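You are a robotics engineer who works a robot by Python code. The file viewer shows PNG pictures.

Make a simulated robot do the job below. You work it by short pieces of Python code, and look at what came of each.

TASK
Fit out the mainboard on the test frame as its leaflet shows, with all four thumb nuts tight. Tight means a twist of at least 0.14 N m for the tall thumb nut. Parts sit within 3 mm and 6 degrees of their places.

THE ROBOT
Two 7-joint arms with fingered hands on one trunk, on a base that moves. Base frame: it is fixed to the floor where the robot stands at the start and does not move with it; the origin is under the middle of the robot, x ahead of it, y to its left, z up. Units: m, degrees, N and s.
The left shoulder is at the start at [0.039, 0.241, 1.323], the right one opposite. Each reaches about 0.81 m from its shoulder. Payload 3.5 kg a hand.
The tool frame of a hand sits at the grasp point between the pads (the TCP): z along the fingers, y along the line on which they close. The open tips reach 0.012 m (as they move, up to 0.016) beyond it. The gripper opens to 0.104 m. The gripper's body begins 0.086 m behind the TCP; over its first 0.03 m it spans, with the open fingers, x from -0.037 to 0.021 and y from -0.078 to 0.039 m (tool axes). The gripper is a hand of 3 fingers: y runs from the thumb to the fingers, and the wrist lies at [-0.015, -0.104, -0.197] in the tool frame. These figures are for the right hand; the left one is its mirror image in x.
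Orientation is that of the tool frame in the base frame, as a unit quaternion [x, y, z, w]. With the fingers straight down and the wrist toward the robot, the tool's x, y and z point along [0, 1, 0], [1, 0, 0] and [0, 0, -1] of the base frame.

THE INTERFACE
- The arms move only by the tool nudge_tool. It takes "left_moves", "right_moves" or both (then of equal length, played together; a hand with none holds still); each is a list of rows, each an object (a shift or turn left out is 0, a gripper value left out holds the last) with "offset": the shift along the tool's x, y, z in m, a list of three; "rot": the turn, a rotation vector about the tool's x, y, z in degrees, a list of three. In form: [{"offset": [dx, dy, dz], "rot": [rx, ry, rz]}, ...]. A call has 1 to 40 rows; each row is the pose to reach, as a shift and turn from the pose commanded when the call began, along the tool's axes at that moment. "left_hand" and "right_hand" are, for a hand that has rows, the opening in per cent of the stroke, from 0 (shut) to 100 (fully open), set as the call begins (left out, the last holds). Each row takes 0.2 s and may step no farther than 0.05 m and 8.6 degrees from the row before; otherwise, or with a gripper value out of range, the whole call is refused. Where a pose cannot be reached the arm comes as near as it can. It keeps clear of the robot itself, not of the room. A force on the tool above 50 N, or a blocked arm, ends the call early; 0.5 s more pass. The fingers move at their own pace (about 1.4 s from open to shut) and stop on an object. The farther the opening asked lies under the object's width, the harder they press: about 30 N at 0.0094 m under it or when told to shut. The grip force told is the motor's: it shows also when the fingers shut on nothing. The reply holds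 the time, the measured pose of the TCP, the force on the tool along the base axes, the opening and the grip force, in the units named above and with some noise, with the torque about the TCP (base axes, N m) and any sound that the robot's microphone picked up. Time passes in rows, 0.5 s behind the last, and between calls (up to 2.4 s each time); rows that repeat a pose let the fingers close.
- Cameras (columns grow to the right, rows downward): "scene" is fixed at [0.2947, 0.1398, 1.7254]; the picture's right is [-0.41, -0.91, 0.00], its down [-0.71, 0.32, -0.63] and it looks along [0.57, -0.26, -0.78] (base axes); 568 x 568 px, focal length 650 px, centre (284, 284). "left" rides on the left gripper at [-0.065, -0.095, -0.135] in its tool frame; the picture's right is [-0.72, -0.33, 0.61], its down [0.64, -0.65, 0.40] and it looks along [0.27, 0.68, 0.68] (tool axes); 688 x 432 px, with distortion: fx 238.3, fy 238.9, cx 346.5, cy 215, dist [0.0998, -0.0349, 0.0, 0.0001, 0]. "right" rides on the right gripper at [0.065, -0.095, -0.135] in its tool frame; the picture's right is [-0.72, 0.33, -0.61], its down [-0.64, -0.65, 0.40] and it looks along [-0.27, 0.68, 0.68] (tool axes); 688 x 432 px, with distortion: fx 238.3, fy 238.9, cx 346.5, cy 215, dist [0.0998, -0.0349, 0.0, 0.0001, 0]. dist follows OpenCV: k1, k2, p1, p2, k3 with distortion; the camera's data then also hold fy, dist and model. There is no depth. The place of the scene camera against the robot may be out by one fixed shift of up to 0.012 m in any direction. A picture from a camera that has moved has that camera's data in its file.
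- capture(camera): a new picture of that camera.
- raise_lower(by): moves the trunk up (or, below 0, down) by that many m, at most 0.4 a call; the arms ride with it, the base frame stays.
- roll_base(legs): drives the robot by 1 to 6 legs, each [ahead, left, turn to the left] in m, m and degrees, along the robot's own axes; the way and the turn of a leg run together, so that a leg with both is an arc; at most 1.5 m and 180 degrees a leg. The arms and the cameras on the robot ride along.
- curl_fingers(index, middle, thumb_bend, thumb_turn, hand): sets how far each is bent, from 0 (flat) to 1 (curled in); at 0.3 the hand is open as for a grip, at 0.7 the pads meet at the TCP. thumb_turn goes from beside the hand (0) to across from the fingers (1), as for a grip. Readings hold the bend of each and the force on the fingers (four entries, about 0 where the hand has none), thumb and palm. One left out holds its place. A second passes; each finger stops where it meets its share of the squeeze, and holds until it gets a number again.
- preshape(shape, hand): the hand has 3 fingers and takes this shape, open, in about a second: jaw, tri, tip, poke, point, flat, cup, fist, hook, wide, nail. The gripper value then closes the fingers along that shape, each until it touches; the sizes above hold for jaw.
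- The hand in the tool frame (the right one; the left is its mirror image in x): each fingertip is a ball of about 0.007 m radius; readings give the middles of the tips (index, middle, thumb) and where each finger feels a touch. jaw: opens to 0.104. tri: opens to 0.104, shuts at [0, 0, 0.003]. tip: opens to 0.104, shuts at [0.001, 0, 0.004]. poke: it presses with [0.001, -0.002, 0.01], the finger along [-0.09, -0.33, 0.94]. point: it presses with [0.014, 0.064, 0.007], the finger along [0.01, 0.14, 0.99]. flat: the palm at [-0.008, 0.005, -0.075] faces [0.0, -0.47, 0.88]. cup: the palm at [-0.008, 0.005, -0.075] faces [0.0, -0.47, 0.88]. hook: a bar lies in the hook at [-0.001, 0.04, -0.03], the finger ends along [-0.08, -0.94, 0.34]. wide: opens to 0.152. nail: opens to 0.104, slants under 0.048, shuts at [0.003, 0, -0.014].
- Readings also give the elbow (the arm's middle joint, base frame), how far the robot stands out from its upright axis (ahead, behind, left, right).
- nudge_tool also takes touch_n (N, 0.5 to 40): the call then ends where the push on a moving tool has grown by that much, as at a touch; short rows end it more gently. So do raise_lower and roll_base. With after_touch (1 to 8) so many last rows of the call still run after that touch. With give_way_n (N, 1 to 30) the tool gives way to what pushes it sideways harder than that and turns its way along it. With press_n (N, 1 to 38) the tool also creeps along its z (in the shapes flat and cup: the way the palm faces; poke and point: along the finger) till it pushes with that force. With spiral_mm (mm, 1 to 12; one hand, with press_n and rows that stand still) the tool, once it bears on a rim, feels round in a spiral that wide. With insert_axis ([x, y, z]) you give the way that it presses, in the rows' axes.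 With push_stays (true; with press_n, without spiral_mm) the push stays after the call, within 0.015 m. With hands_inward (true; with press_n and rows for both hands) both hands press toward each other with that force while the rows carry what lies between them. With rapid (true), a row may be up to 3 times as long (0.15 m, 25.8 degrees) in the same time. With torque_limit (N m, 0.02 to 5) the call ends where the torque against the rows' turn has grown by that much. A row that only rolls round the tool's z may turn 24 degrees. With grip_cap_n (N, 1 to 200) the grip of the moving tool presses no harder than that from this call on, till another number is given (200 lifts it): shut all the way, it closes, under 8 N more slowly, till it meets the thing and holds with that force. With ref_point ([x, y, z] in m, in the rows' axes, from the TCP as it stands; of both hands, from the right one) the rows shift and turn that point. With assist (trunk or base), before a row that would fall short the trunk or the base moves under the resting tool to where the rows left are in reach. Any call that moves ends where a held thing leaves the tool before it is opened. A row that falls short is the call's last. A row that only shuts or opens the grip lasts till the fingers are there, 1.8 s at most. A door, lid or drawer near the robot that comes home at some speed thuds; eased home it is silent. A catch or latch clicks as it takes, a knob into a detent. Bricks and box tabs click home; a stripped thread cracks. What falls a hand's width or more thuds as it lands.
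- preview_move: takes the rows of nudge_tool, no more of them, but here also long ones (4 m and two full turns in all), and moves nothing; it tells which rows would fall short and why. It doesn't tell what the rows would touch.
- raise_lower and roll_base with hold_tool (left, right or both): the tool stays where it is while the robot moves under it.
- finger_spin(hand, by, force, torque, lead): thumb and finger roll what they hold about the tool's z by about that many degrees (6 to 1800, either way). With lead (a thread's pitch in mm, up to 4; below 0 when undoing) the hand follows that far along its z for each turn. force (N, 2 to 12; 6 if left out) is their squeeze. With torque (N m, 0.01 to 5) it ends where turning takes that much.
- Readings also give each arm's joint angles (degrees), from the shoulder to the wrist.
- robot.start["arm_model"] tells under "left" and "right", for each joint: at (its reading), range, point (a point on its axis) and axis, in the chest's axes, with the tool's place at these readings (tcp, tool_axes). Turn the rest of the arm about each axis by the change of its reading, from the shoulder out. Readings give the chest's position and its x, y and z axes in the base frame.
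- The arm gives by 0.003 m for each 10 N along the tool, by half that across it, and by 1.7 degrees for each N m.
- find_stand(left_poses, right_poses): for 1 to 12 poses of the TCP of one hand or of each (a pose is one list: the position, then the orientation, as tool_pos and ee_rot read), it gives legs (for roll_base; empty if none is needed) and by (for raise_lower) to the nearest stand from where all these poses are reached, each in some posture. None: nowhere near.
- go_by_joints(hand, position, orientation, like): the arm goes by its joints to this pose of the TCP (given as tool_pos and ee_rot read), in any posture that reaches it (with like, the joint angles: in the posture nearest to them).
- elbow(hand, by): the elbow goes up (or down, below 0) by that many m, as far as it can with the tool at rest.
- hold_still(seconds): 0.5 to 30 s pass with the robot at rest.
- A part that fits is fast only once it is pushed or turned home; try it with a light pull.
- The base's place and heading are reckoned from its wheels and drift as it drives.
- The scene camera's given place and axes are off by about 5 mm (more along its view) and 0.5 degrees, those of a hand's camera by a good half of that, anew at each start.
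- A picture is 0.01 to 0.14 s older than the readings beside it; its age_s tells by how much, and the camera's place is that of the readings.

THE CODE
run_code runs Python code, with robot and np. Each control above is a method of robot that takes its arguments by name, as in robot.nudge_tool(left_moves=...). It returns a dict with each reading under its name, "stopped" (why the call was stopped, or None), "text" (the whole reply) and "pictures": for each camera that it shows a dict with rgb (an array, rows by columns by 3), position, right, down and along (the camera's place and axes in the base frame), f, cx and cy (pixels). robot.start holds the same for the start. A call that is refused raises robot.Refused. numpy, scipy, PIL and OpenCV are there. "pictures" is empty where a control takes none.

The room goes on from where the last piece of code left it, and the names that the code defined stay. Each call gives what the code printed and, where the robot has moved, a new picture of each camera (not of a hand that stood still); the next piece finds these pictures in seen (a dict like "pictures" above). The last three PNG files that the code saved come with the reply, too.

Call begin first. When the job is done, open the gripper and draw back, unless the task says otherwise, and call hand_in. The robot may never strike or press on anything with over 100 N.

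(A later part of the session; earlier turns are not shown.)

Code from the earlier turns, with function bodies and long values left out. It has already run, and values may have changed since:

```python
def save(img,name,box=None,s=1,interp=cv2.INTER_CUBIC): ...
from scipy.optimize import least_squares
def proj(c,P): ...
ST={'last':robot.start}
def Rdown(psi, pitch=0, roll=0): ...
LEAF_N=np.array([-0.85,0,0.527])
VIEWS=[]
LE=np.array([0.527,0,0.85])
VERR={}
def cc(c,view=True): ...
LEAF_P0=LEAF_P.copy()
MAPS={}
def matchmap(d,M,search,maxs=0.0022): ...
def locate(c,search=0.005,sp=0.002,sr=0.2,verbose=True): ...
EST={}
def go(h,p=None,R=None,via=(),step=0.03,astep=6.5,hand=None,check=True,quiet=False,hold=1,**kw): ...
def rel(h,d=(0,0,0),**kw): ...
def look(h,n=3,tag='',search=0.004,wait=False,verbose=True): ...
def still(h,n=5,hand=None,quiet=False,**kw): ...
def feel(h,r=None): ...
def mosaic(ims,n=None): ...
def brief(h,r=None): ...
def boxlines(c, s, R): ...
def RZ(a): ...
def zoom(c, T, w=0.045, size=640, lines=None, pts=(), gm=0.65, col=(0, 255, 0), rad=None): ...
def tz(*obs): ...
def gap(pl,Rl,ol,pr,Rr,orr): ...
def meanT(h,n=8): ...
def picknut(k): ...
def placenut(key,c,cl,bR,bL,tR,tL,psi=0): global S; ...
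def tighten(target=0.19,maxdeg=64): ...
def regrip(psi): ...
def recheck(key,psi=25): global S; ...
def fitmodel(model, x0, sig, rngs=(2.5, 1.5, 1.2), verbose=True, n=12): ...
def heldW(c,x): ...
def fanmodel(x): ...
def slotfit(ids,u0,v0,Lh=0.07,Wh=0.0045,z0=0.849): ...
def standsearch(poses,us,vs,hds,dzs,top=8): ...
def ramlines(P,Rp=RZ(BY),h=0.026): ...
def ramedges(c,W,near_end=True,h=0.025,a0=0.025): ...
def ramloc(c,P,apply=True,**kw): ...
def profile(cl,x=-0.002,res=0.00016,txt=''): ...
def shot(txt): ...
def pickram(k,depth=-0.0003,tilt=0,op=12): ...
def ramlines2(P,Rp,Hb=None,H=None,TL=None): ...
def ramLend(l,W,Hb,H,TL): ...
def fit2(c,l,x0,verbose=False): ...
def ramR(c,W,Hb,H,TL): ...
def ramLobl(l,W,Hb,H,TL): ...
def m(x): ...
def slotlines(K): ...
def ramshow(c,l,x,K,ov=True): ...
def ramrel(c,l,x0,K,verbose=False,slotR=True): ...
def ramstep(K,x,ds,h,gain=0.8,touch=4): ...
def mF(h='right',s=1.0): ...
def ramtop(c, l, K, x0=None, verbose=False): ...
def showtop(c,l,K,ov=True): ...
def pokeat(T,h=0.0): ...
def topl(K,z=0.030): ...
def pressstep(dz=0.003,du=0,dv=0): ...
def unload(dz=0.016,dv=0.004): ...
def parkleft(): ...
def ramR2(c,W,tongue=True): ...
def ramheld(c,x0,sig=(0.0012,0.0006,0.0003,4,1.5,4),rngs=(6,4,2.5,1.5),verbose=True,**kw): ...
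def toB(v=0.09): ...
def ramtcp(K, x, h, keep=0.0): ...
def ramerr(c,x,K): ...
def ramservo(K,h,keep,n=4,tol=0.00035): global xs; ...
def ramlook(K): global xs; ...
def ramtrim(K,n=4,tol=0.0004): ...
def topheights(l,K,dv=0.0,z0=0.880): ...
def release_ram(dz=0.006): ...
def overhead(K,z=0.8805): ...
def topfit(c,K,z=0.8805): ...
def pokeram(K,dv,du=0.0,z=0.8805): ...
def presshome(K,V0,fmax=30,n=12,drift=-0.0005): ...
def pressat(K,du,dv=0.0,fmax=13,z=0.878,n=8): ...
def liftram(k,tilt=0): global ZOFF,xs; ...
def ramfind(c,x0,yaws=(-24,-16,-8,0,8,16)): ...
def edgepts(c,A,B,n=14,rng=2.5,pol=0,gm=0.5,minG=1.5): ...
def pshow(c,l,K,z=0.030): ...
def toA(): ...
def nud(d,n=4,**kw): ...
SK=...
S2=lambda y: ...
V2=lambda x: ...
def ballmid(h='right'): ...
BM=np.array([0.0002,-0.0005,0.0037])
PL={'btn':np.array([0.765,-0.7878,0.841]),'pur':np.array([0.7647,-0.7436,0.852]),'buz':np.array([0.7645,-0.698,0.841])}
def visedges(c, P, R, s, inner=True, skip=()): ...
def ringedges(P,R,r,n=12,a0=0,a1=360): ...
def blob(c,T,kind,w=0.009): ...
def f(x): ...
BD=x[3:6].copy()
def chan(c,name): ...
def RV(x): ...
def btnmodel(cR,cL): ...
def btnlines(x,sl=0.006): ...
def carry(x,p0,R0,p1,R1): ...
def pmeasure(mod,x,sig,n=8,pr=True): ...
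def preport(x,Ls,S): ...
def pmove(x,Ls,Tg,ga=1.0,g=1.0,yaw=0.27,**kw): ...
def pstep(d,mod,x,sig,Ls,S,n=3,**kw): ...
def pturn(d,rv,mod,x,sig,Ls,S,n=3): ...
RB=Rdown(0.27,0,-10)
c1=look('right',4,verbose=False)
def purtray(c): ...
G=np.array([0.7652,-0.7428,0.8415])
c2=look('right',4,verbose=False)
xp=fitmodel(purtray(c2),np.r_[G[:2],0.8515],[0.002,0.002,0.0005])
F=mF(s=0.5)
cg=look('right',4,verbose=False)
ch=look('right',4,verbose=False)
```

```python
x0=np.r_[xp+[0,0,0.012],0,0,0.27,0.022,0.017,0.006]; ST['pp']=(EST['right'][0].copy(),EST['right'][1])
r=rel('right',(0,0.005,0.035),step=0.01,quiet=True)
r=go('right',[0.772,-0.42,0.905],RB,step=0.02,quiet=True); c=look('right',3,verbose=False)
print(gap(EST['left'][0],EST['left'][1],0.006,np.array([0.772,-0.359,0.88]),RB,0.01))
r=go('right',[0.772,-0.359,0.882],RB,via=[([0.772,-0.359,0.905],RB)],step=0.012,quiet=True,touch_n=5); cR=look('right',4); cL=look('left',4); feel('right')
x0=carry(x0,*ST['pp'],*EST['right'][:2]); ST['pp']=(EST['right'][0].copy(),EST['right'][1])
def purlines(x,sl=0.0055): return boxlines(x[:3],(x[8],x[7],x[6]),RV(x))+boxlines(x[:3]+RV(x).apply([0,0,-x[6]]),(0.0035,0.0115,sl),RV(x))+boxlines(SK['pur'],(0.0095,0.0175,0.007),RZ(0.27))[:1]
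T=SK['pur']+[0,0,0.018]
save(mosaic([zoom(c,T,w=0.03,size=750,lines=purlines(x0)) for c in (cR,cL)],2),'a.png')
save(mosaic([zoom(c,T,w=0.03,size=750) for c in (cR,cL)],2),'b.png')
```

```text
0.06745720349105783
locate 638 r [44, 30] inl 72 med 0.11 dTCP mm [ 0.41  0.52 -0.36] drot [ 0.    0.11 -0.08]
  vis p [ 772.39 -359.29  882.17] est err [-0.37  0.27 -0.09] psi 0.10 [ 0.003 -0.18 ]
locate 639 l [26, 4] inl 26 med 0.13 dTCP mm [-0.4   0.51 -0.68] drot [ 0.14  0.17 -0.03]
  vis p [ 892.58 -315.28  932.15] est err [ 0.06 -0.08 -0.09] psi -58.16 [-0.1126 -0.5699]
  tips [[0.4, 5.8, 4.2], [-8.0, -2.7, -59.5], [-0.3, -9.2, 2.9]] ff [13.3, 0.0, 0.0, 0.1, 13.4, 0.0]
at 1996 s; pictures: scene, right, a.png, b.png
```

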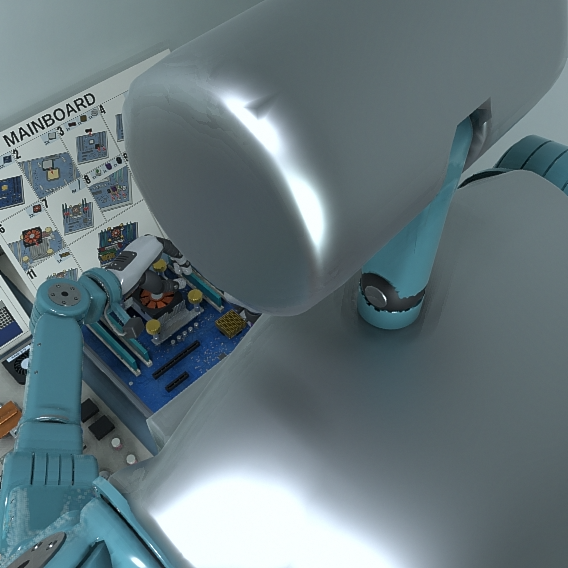

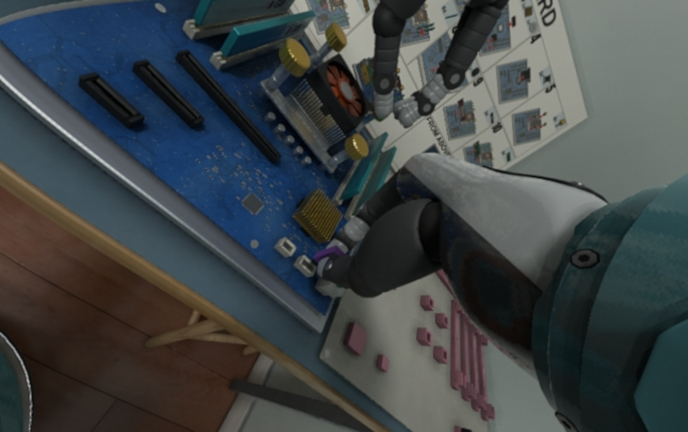

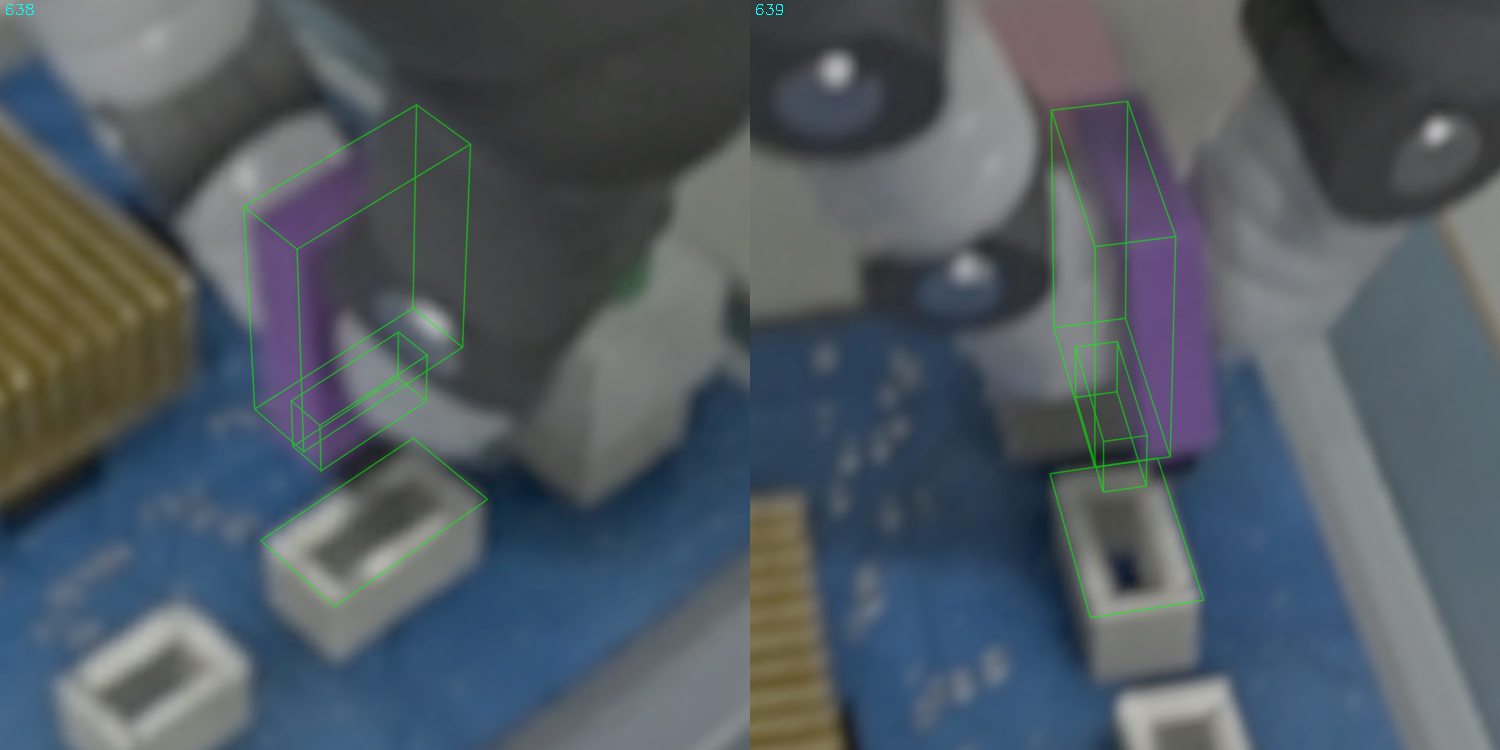

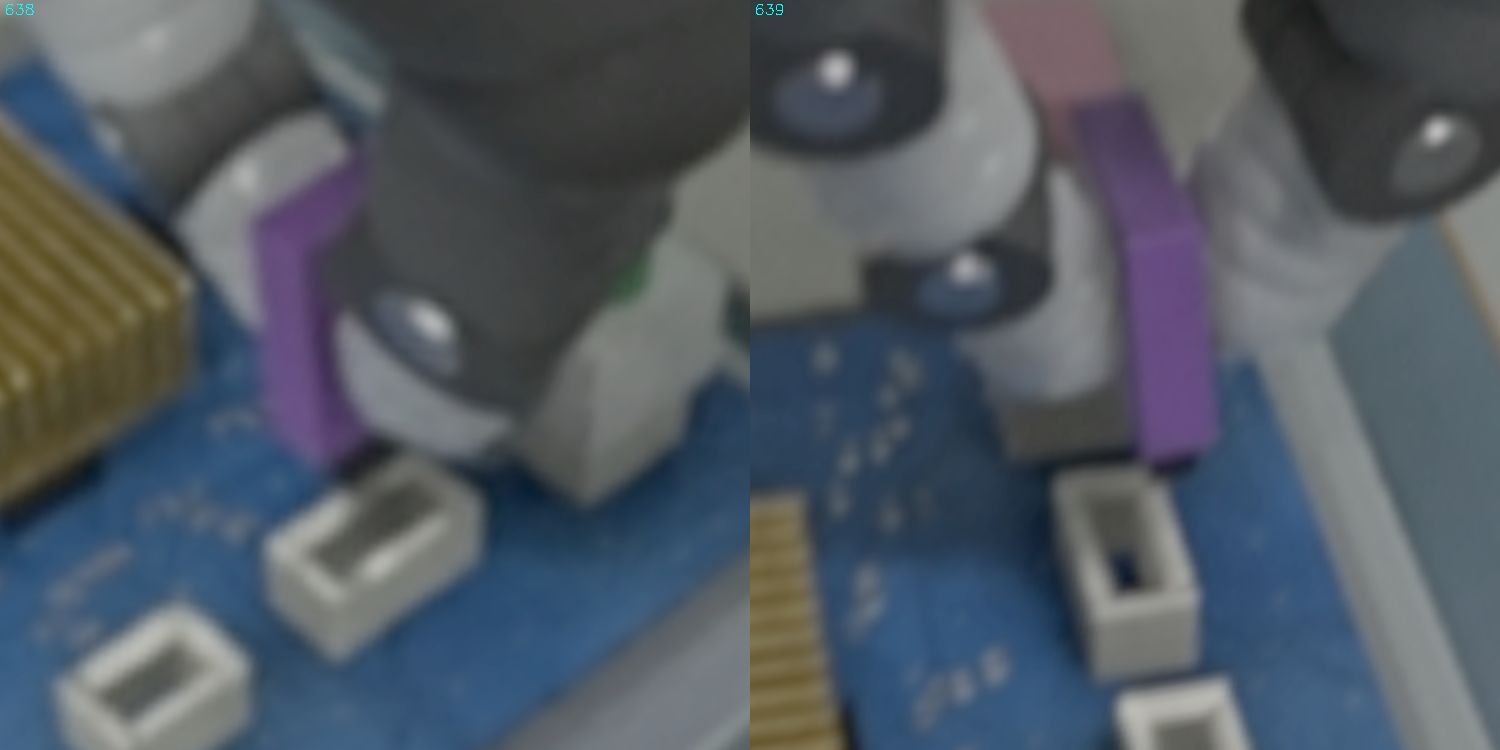

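```python
a,b=cR['id'],cL['id']
for p,q in (((255,228),(378,240)),((300,262),(450,228)),((272,425),(392,462)),((322,470),(467,447))): print(tz((a,p),(b,q)))
def purmodel(cR,cL):
    def m(x):
        P=x[:3]; R=RV(x); h,w,t=x[6:9]; V=lambda *k: P+R.apply(k); E=[]; a=t/2; b=w/2; I=lambda *k:('purple',R.apply(np.array(k,float)))
        for c in (cR,cL):
            E.append((c,V(a,b,-0.002),V(a,b,-h/2),I(-1,0,0))); E.append((c,V(a,b,-h/2),V(a,b,-h+0.002),I(-1,0,0)))
            E.append((c,V(a*0.6,b,-h),V(-a*0.6,b,-h),I(0,0,1)))
            E.append((c,V(a*0.6,b,0),V(-a*0.6,b,0)))
        E.append((cR,V(a,b-0.001,0),V(a,-0.001,0),I(-1,0,0)))
        E.append((cR,V(-a,b,-0.003),V(-a,b,-h+0.002)))
        E.append((cR,V(-a,b-0.0008,-h),V(-a,b-0.004,-h),I(0,0,1)))
        E.append((cL,V(-a,b,-0.002),V(-a,b,-h/2),I(1,0,0))); E.append((cL,V(-a,b,-h/2),V(-a,b,-h+0.002),I(1,0,0)))
        E.append((cL,V(a,b-0.002,0),V(a,-b+0.002,0),I(-1,0,0))); E.append((cL,V(-a,b-0.002,0),V(-a,-b+0.002,0),I(1,0,0)))
        E.append((cL,V(a*0.6,-b,0),V(-a*0.6,-b,0)))
        return E
    return m
xq=x0.copy(); xq[0]-=0.0015; xq[4]=4; xq[5]=4
xq=fitmodel(purmodel(cR,cL),xq,[0.003,0.003,0.003,6,6,6,0.001,0.001,0.0003],n=8); print(np.round(xq[:3]*1e3,1),np.round(xq[3:6],1),np.round(xq[6:]*1e3,1))
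save(mosaic([zoom(c,T,w=0.03,size=750,lines=purlines(xq)) for c in (cR,cL)],2),'a.png')
```

```text
(array([ 773.7, -350.4,  889.4]), 4.3)
(array([ 768.5, -350.2,  889.9]), 3.7)
(array([ 773. , -350.2,  868.2]), 3.8)
(array([ 766.9, -350.3,  868.3]), 1.2)
edges (n,med,mad): [(8, 0.19, 0.13), (8, -0.06, 0.0), (8, -0.19, 0.0), (6, 0.16, 0.13), (8, 0.0, 0.07), (8, 0.14, 0.31), (8, 0.37, 0.07), (8, -0.23, 0.12), (8, 0.38, 0.01), (8, -0.11, 0.19), (8, -0.15, 0.19), (8, 0.11, 0.18), (8, -0.18, 0.07), (5, 0.1, 0.11), (4, -0.03, 0.18), (8, -0.02, 0.07)]
[ 772.  -359.5  889.7] [1.9 4.1 3.9] [21.5 17.9  5.9]
at 1996 s; pictures: a.png
```

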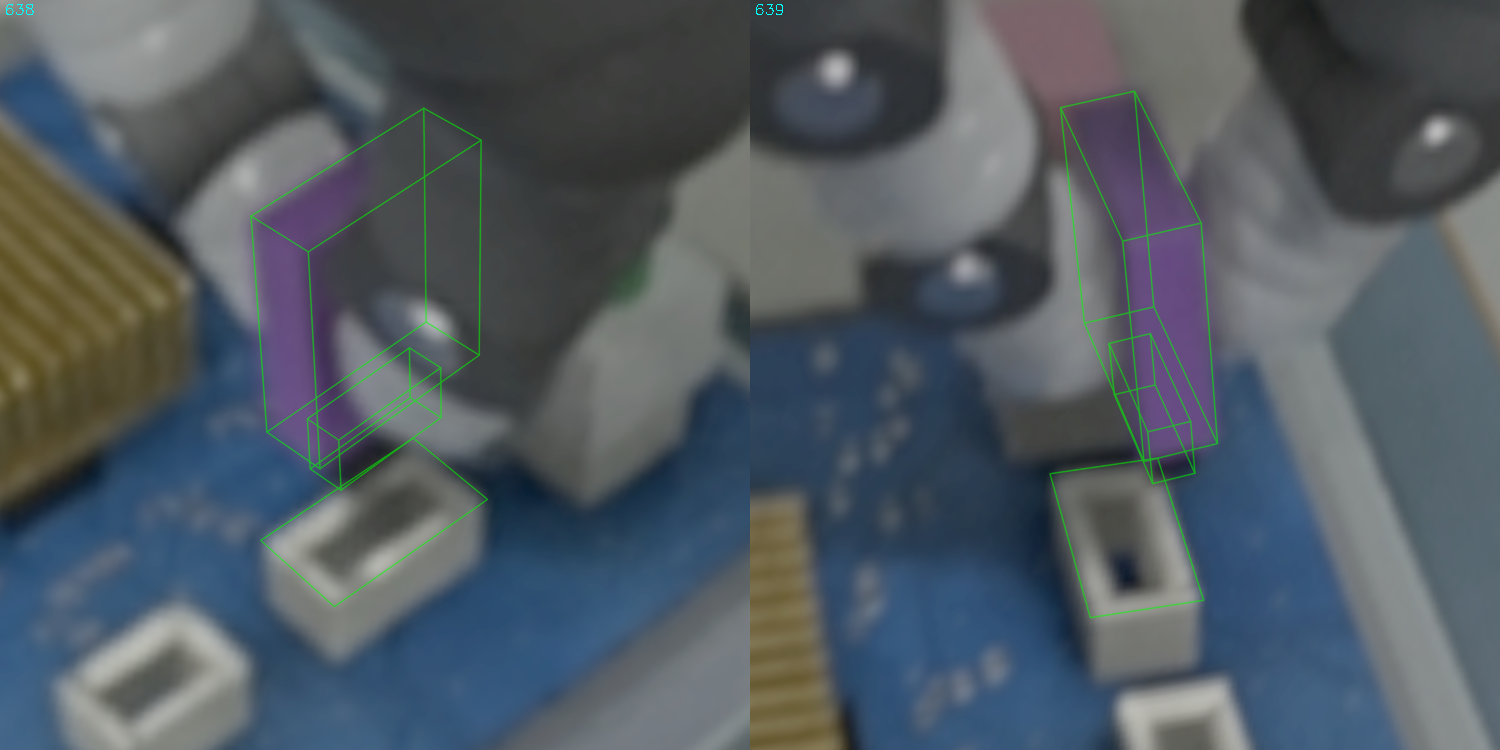

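```python
SGP=[0.002,0.002,0.002,4,4,4,0.0001,0.0001,0.00005]; LP=0.0215+0.0055
for k,hh in enumerate((0.006,0.003,0.0018)):
    r=pmove(xq,LP,SK['pur']+[0,0,hh],ga=1.0 if k==0 else 0.6,touch_n=4); xq=pmeasure(purmodel,xq,SGP); preport(xq,LP,SK['pur'])
feel('right'); print(brief('right'))
save(mosaic([zoom(c,SK['pur']+[0,0,0.012],w=0.03,size=750,lines=purlines(xq)) for c in ST['cRL']],2),'a.png')
```

```text
Traceback (most recent call last):
  File "code25", line 30, in locate
    d=adj(d0,e); ob=[matchmap(d,M,srch) for M in MAPS.values()]; n=[len(o) for o in ob]; ob=sum(ob,[])
                     ~~~~~~~~^^^^^^^^^^
  File "code25", line 17, in matchmap
    im,m,s=rect(d,M['tf'],a0-pad,a1+pad,b0-pad,b1+pad,0,res); g=hp(im,res); o=ss+2; out=[]
           ~~~~^^^^^^^^^^^^^^^^^^^^^^^^^^^^^^^^^^^^^^^^^^^^^
  File "code15", line 13, in rect
    V,U=np.meshgrid(vs,us); P=tf(U,V,z).reshape(-1,3)
                              ~~^^^^^^^
  File "code25", line 5, in leaftf2
    def leaftf2(s,v,z): return LEAF_P0+s[...,None]*LE+v[...,None]*np.array([0,1,0.])+(LP[0]+LP[1]*s+LP[2]*(v+0.35))[...,None]*LEAF_N
                                                                                      ~~^^^
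TypeError: 'float' object is not subscriptable
at 1997 s; pictures: scene, right
```

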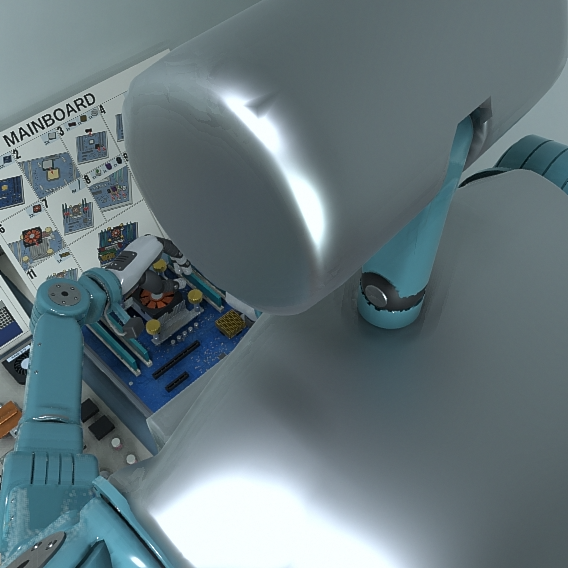

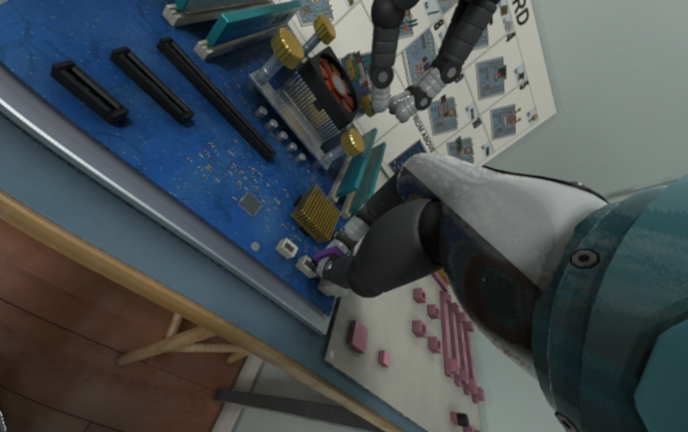

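```python
import linecache,re,types
LPUR=LP
names=['LP','RB','PL','GB','BD','OB','PV','BM','RV','BH','LB','SGB','SGP','G','L','T','F','f','x','a','b','ids','x0','pl','Rl','cl','ch','cg','carry','blob','pstep','pmove']
def allnames(co):
    s=set(co.co_names)
    for k in co.co_consts:
        if isinstance(k,types.CodeType): s|=allnames(k)
    return s
for n,fn in list(globals().items()):
    if isinstance(fn,types.FunctionType) and fn.__code__.co_filename.startswith('code'):
        u=allnames(fn.__code__)&set(names)
        if u: print(n,fn.__code__.co_filename,u)
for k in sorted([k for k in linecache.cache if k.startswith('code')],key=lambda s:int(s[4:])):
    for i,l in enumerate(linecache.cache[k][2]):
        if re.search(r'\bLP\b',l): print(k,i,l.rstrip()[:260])
```

```text
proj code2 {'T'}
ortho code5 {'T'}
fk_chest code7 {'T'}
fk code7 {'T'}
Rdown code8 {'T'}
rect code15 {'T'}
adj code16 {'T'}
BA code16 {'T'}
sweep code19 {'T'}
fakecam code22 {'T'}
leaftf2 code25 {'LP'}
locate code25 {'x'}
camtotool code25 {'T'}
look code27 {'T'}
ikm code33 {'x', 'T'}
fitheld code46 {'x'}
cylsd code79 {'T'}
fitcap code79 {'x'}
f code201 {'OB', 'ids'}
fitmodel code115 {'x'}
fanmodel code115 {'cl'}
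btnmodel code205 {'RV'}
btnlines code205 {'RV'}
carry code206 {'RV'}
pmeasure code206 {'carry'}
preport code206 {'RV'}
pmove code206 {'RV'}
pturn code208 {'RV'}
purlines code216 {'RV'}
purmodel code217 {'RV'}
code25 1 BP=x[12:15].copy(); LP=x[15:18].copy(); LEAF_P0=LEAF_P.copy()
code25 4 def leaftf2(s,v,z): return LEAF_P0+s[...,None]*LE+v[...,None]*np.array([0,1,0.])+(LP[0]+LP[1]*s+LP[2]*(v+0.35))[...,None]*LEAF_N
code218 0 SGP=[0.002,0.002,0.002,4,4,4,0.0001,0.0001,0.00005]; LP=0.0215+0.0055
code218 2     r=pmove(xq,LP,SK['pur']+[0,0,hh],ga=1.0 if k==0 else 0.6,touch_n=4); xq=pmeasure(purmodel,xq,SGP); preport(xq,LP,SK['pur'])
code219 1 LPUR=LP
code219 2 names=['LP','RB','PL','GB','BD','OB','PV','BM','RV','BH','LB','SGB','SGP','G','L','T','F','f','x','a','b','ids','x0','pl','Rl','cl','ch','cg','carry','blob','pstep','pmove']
at 1997 s; pictures: none, as the robot has not moved
```

```python
LP=np.zeros(3); _ids=[i for i in (9,12,15,16,23,29,587,588,589,590,592,602,604,608,624,630,638,603,605,639,100,150,200,250,400,500) if i in VERR]
VOLD={i:VERR[i].copy() for i in _ids}
for it in range(3):
    _ob=[]
    for i in _ids:
        _d=cc(VIEWS[i]); _o=matchmap(_d,MAPS['leaf'],0.008 if it==0 else 0.003)
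        if len(_o)>3: _ob.append((_d,np.array([k[0] for k in _o]),np.array([k[1] for k in _o])))
    def _f(dl):
        out=[]
        for _d,P_,q in _ob:
            s_=(P_-LEAF_P0)@LE; out.append((proj(_d,P_+(dl[0]+dl[1]*s_+dl[2]*(P_[:,1]+0.35))[:,None]*LEAF_N)-q).ravel())
        return np.concatenate(out)
    _s=least_squares(_f,np.zeros(3),loss='cauchy',f_scale=0.25,x_scale=1e-3); LP=LP+_s.x; print(len(_ob),LP,np.median(np.abs(_s.fun)))
for i in (592,602,604,638,639):
    locate(VIEWS[i],0.004); print('   change',np.round((VERR[i]-VOLD[i])[:3]*1e3,2)); VERR[i]=VOLD[i]
```

```text
25 [-0.0044  0.0307  0.0052] 0.07624875975221812
25 [-0.0044  0.0306  0.0047] 0.0566936701523062
25 [-0.0044  0.0306  0.0047] 0.05637561067395325
locate 592 r [35, 61] inl 93 med 0.14 dTCP mm [-0.85  0.74  1.43] drot [ 0.06 -0.06  0.04]
   change [-0.01 -0.02 -0.  ]
locate 602 r [51, 49] inl 97 med 0.12 dTCP mm [-0.65  0.7   0.11] drot [ 0.12 -0.04 -0.06]
   change [-0.   -0.01  0.  ]
locate 604 r [45, 32] inl 74 med 0.14 dTCP mm [-0.38 -0.75  0.01] drot [ 0.09  0.03 -0.09]
   change [-0.01 -0.    0.  ]
locate 638 r [44, 30] inl 72 med 0.12 dTCP mm [ 0.41  0.52 -0.36] drot [ 0.    0.11 -0.09]
   change [-0.01 -0.    0.  ]
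locate 639 l [26, 4] inl 26 med 0.13 dTCP mm [-0.4   0.51 -0.68] drot [ 0.14  0.17 -0.03]
   change [-0. -0. -0.]
at 1997 s; pictures: none, as the robot has not moved
```

```python
xq=pmeasure(purmodel,xq,SGP); preport(xq,LPUR,SK['pur'])
for k,hh in enumerate((0.003,0.0018)):
    r=pmove(xq,LPUR,SK['pur']+[0,0,hh],ga=0.6,touch_n=4); xq=pmeasure(purmodel,xq,SGP); preport(xq,LPUR,SK['pur'])
feel('right'); print(brief('right'))
save(mosaic([zoom(c,SK['pur']+[0,0,0.012],w=0.03,size=750,lines=purlines(xq)) for c in ST['cRL']],2),'a.png')
```

```text
top [ 772.4 -360.2  882.9] rot [0.  0.3 0.3] stem end - mouth [0.2 0.2 5.9] tcp [ 773.3 -360.   875.8]
top [ 772.  -360.6  879.5] rot [ 0.1  0.7 -0.3] stem end - mouth [-0.4 -0.2  2.5] tcp [ 772.9 -360.5  872.1]
top [ 772.1 -360.3  878.5] rot [-0.8 -0.1 -0. ] stem end - mouth [ 0.1 -0.4  1.5] tcp [ 773.2 -360.5  871.1]
  tips [[0.4, 5.8, 4.2], [-8.0, -2.7, -59.5], [-0.3, -9.2, 2.9]] ff [13.5, 0.0, 0.1, 0.0, 13.2, 0.0]
r p=[ 772.6 -360.5  872.1] psi=-2.9 z=[ 0.066 -0.222] F=[ 0.9  0.  -0.7] T=[-0.   -0.01  0.  ] op=2.3 gf=14.9 elb=[ 0.42 -0.48  1.03] q=[-7, 12, -30, 117, -27, -74, 33]
at 1999 s; pictures: scene, right, a.png
```

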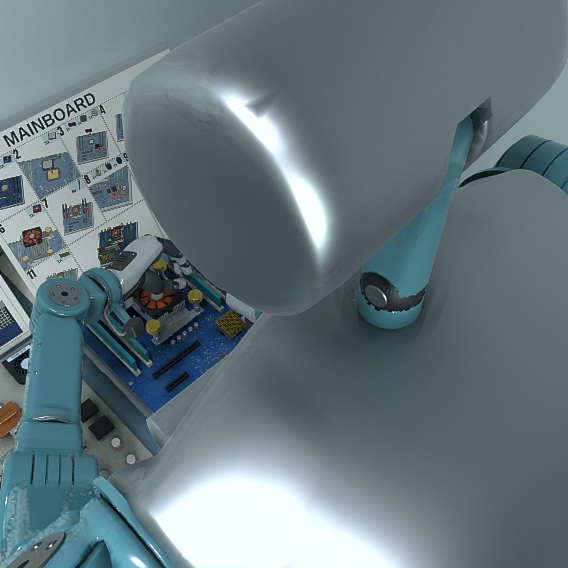

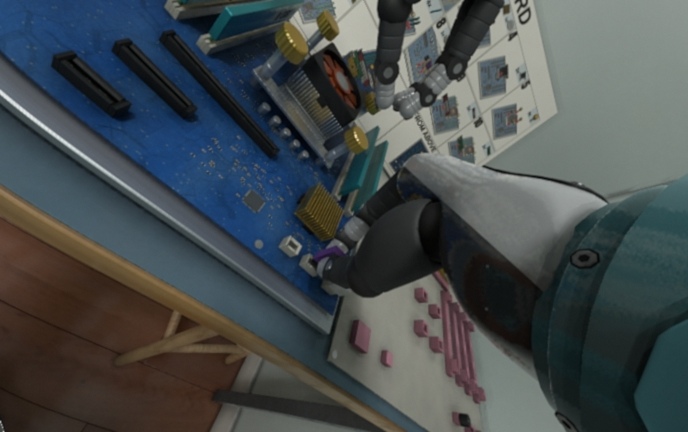

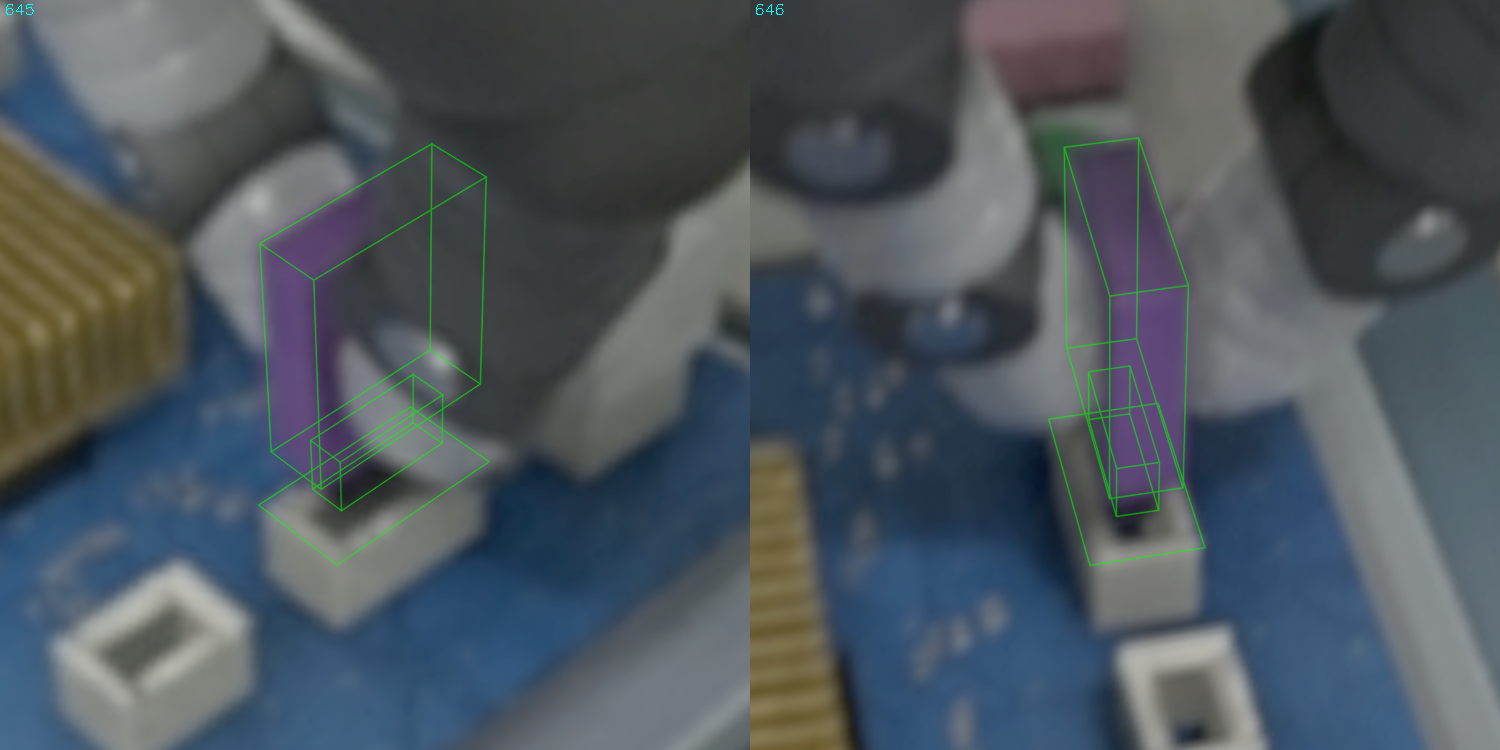

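```python
ST['F0']=mF(s=0.5); F=np.zeros(3)
for k in range(6):
    xq,F,r=pstep([np.clip(0.0002*F[0],-0.0004,0.0004),np.clip(0.0002*F[1],-0.0004,0.0004)+(0.0002 if k==0 else 0),-0.0018],purmodel,xq,SGP,LPUR,SK['pur'])
    if F[2]>5 or r.get('heard') or abs(xq[3])>5 or abs(xq[4])>5: break
feel('right')
save(mosaic([zoom(c,SK['pur']+[0,0,0.012],w=0.03,size=750,lines=purlines(xq)) for c in ST['cRL']],2),'a.png')
```

```text
F [-0.3  0.3  1.1] None None top [ 772.1 -360.2  877.8] rot [-0.8 -0.  -0.2] stem end - mouth [ 0.  -0.3  0.8] tcp [ 773.1 -360.3  870.5]
F [ 0.3 -0.3  1.7] None None top [ 771.6 -359.4  876.8] rot [-1.3 -1.1 -0.3] stem end - mouth [ 0.   0.3 -0.2] tcp [ 772.8 -359.7  869.2]
F [-0.2  0.1  4. ] None None top [ 771.9 -359.   876. ] rot [-2.6 -0.2 -0.1] stem end - mouth [-0.1  0.1 -1. ] tcp [ 773.  -359.5  868.4]
F [-0.7  0.4  5. ] None None top [ 772.2 -358.4  875.3] rot [-3.4  0.5  0.4] stem end - mouth [-0.1  0.3 -1.6] tcp [ 773.2 -359.1  867.4]
F [-0.4  0.1  6.5] None None top [ 772.  -358.4  874.3] rot [-3.3 -0.   0.2] stem end - mouth [-0.1  0.4 -2.6] tcp [ 773.  -359.   866.2]
  tips [[0.4, 5.8, 4.2], [-8.0, -2.7, -59.5], [0.7, -8.3, 1.8]] ff [14.4, 0.0, 0.1, 0.0, 14.5, 0.1]
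at 2006 s; pictures: scene, right, a.png
```

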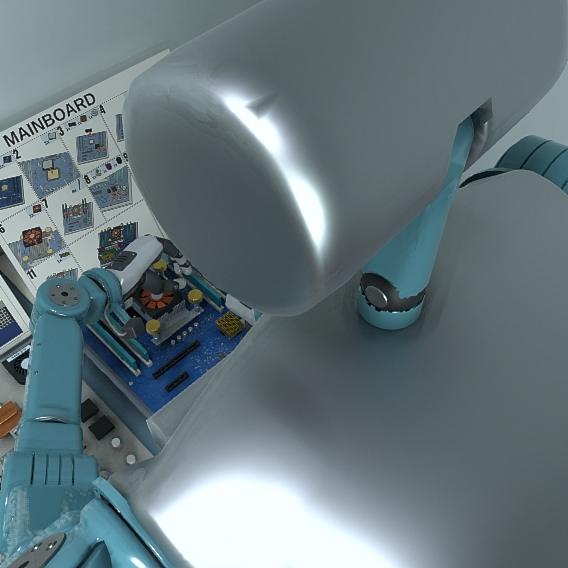

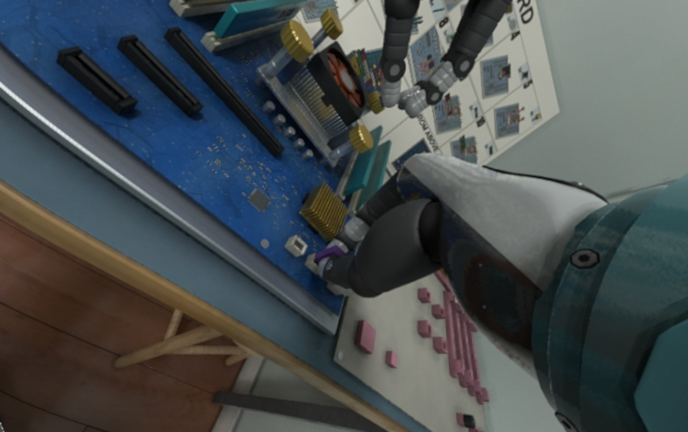

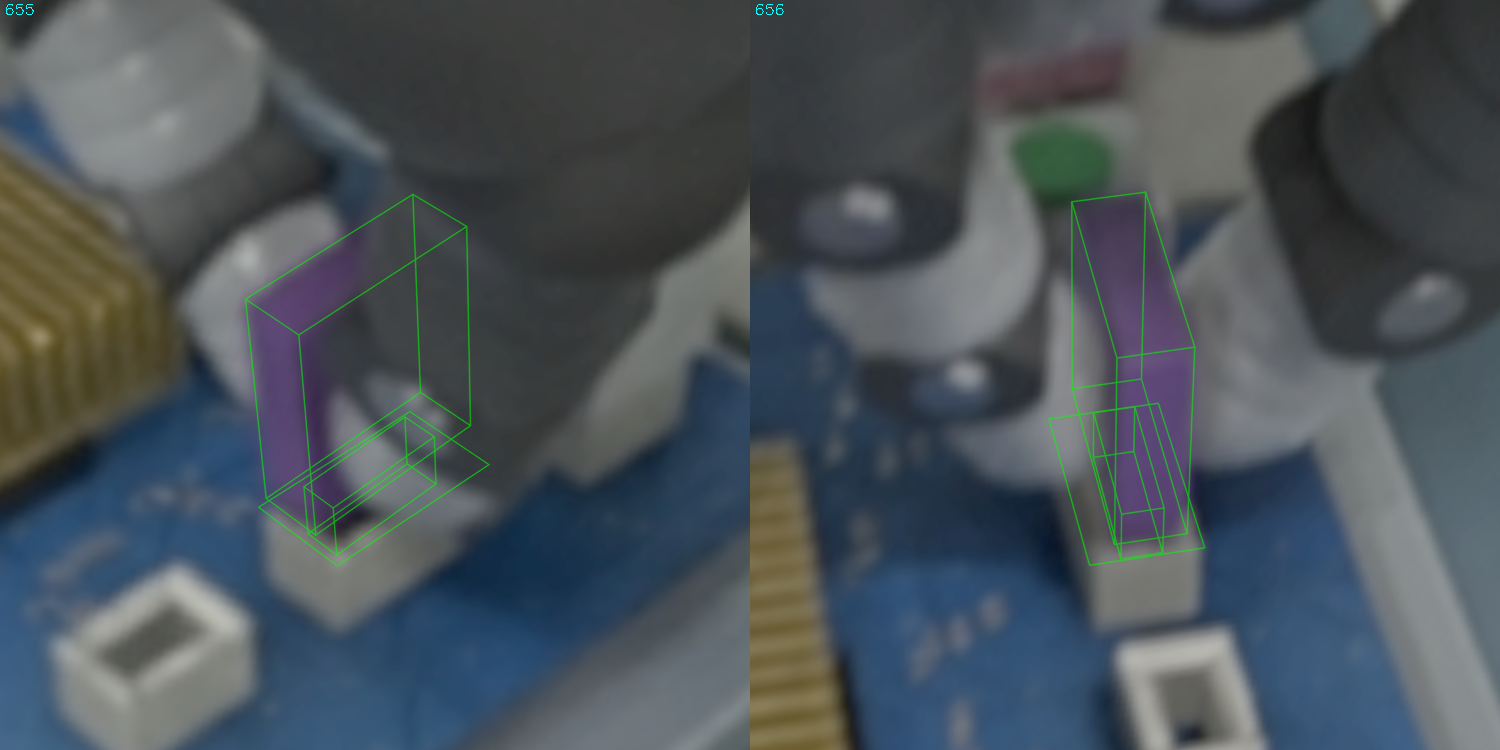

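```python
for k in range(4):
    dv=np.clip(-(xq[1]-SK['pur'][1])*0.6,-0.0012,0.0012)
    xq,F,r=pstep([np.clip(0.0002*F[0],-0.0004,0.0004),dv,-0.0012],purmodel,xq,SGP,LPUR,SK['pur'])
    if F[2]>10 or r.get('heard') or abs(xq[3])>6 or abs(xq[4])>5: break
feel('right')
save(mosaic([zoom(c,SK['pur']+[0,0,0.012],w=0.03,size=750,lines=purlines(xq)) for c in ST['cRL']],2),'a.png')
```

```text
F [-0.2  0.2  8. ] None None top [ 771.8 -358.4  873.9] rot [-2.9  0.  -0.2] stem end - mouth [-0.3  0.5 -3. ] tcp [ 772.9 -359.   865.7]
F [-0.8  0.7  6.5] snap None top [ 772.  -360.6  871.3] rot [ 1.   0.4 -0.8] stem end - mouth [-0.3  0.2 -5.7] tcp [ 773.1 -360.4  863.1]
  tips [[0.4, 5.8, 4.2], [-8.0, -2.7, -59.5], [0.7, -8.3, 1.8]] ff [14.5, 0.0, 0.0, 0.0, 15.1, 0.0]
at 2009 s; pictures: scene, right, a.png
```

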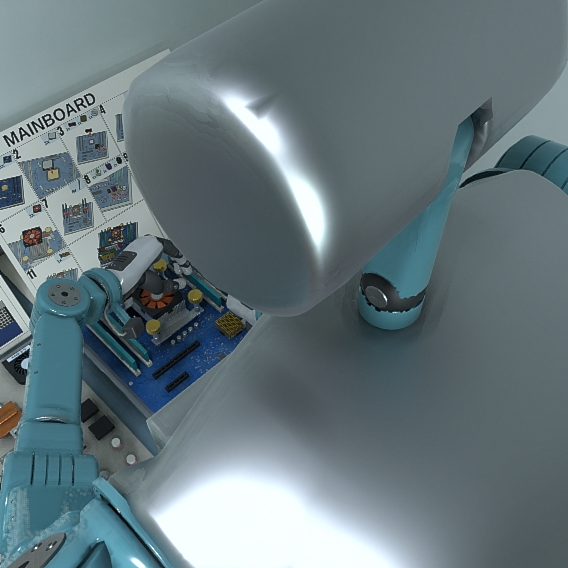

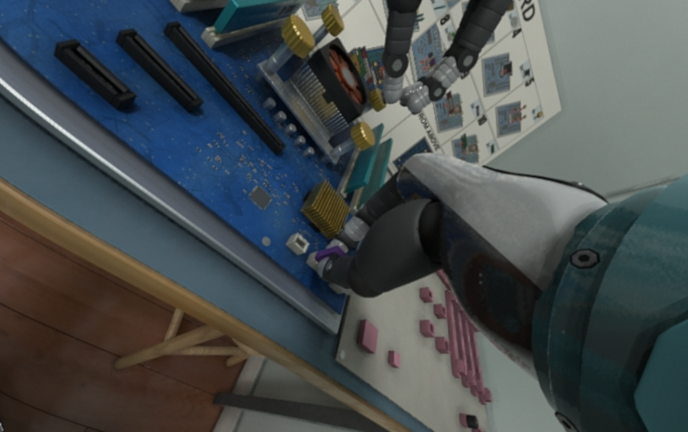

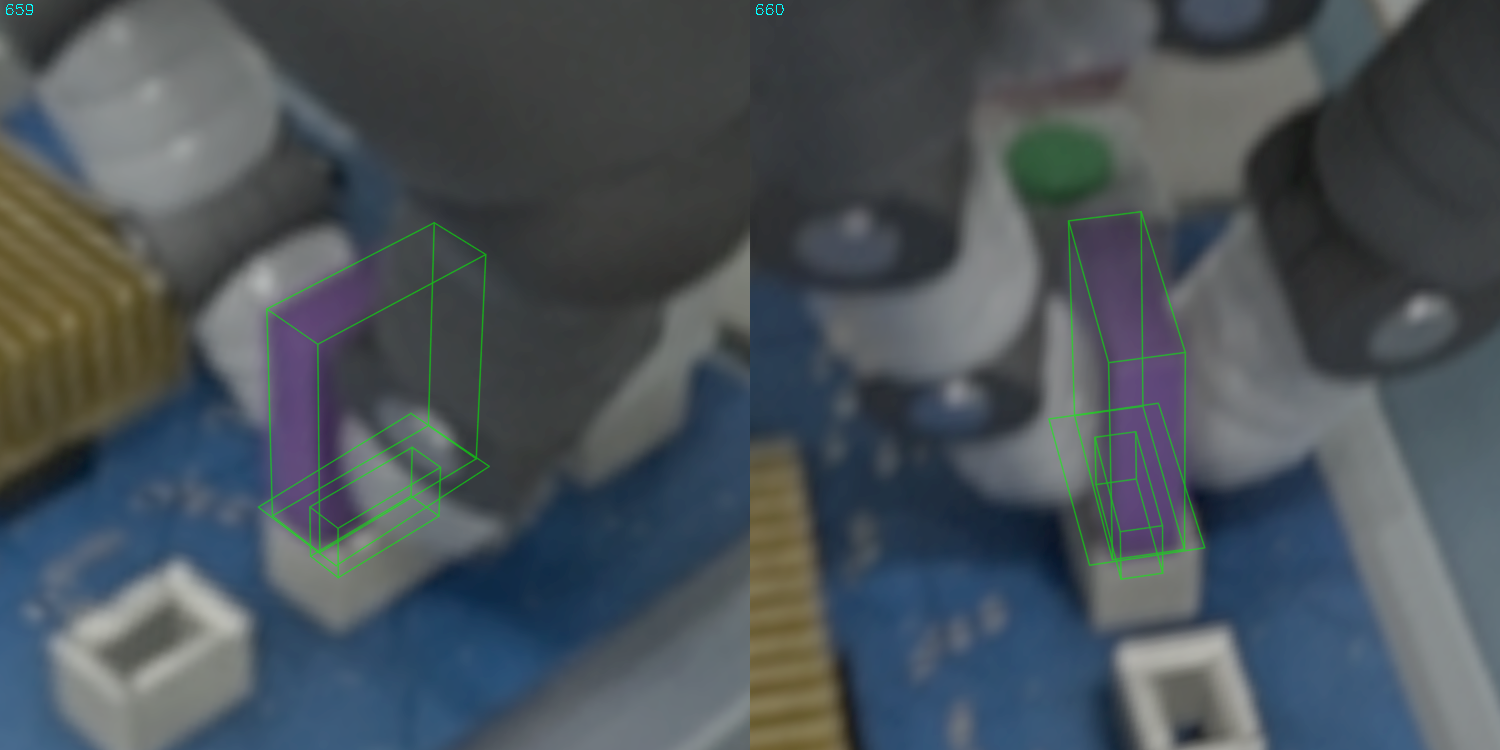

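```python
for k in range(6):
    xq,F,r=pstep([np.clip(0.0002*F[0],-0.0004,0.0004),0,0.0015],purmodel,xq,SGP,LPUR,SK['pur'])
    if F[2]<-1.2: break
if xq[2]<0.8725:
    r=rel('right',(0,0,-0.0006),quiet=True)
    r=still('right',6,hand=13); r=rel('right',(0,0,0.03),step=0.004,touch_n=4)
    cR=look('right',4,verbose=False); cL=look('left',4,verbose=False)
    xq=fitmodel(purmodel(cR,cL),xq,SGP,n=8); preport(xq,LPUR,SK['pur'])
    save(mosaic([zoom(c,SK['pur']+[0,0,0.008],w=0.035,size=750,lines=None) for c in (cR,cL)],2),'a.png')
```

```text
F [1.6 0.7 2.6] None None top [ 771.4 -360.7  871.3] rot [ 1.5 -0.8 -1.7] stem end - mouth [-0.3  0.3 -5.7] tcp [ 772.7 -360.6  863.4]
F [0.8 0.4 0.5] None None top [ 771.5 -360.7  871.2] rot [ 1.5 -1.1 -0.3] stem end - mouth [-0.1  0.3 -5.7] tcp [ 772.8 -360.6  863.6]
F [-0.8  1.4 -2.3] None None top [ 771.8 -361.2  871.2] rot [ 2.7 -0.5 -1. ] stem end - mouth [-0.1  0.4 -5.8] tcp [ 773.3 -361.1  864.1]
r p=[ 772.8 -362.3  865.8] psi=-2.9 z=[ 0.067 -0.22 ] F=[ 0.2  0.7 -0.1] T=[ 0.    0.04 -0.03] op=10.9 gf=0.0 elb=[ 0.42 -0.47  1.03] q=[-7, 12, -30, 116, -27, -72, 34] meanF=[-0.2 -0.2 -0.2]
  tips [[1.3, 12.7, 4.9], [-8.8, -3.8, -47.4], [-0.1, -13.7, 2.8]] ff [0.0, 0.0, 0.0, 0.0, 0.0, 0.0]
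r p=[ 771.5 -362.1  893.8] psi=-2.9 z=[ 0.066 -0.219] F=[-0.6  0.  -0.6] T=[0.06 0.01 0.03] op=10.9 gf=0.0 elb=[ 0.42 -0.47  1.03] q=[-6, 12, -29, 121, -26, -78, 30]
edges (n,med,mad): [(8, 0.01, 0.06), (8, 0.11, 0.07), (8, 0.1, 0.13), (8, -0.19, 0.06), (8, 0.07, 0.01), (8, 0.03, 0.13), (8, -0.1, 0.19), (8, 0.18, 0.06), (8, -0.23, 0.0), (4, -0.36, 0.13), (8, 0.42, 0.0), (8, -0.07, 0.11), (8, 0.15, 0.01), (8, 0.1, 0.12), (8, 0.23, 0.25), 0]
top [ 772.7 -359.8  871.4] rot [-1.7  1.8  5.4] stem end - mouth [-0.3 -0.3 -5.6] tcp [ 773.2 -361.8  894.4]
at 2018 s; pictures: scene, right, a.png
```

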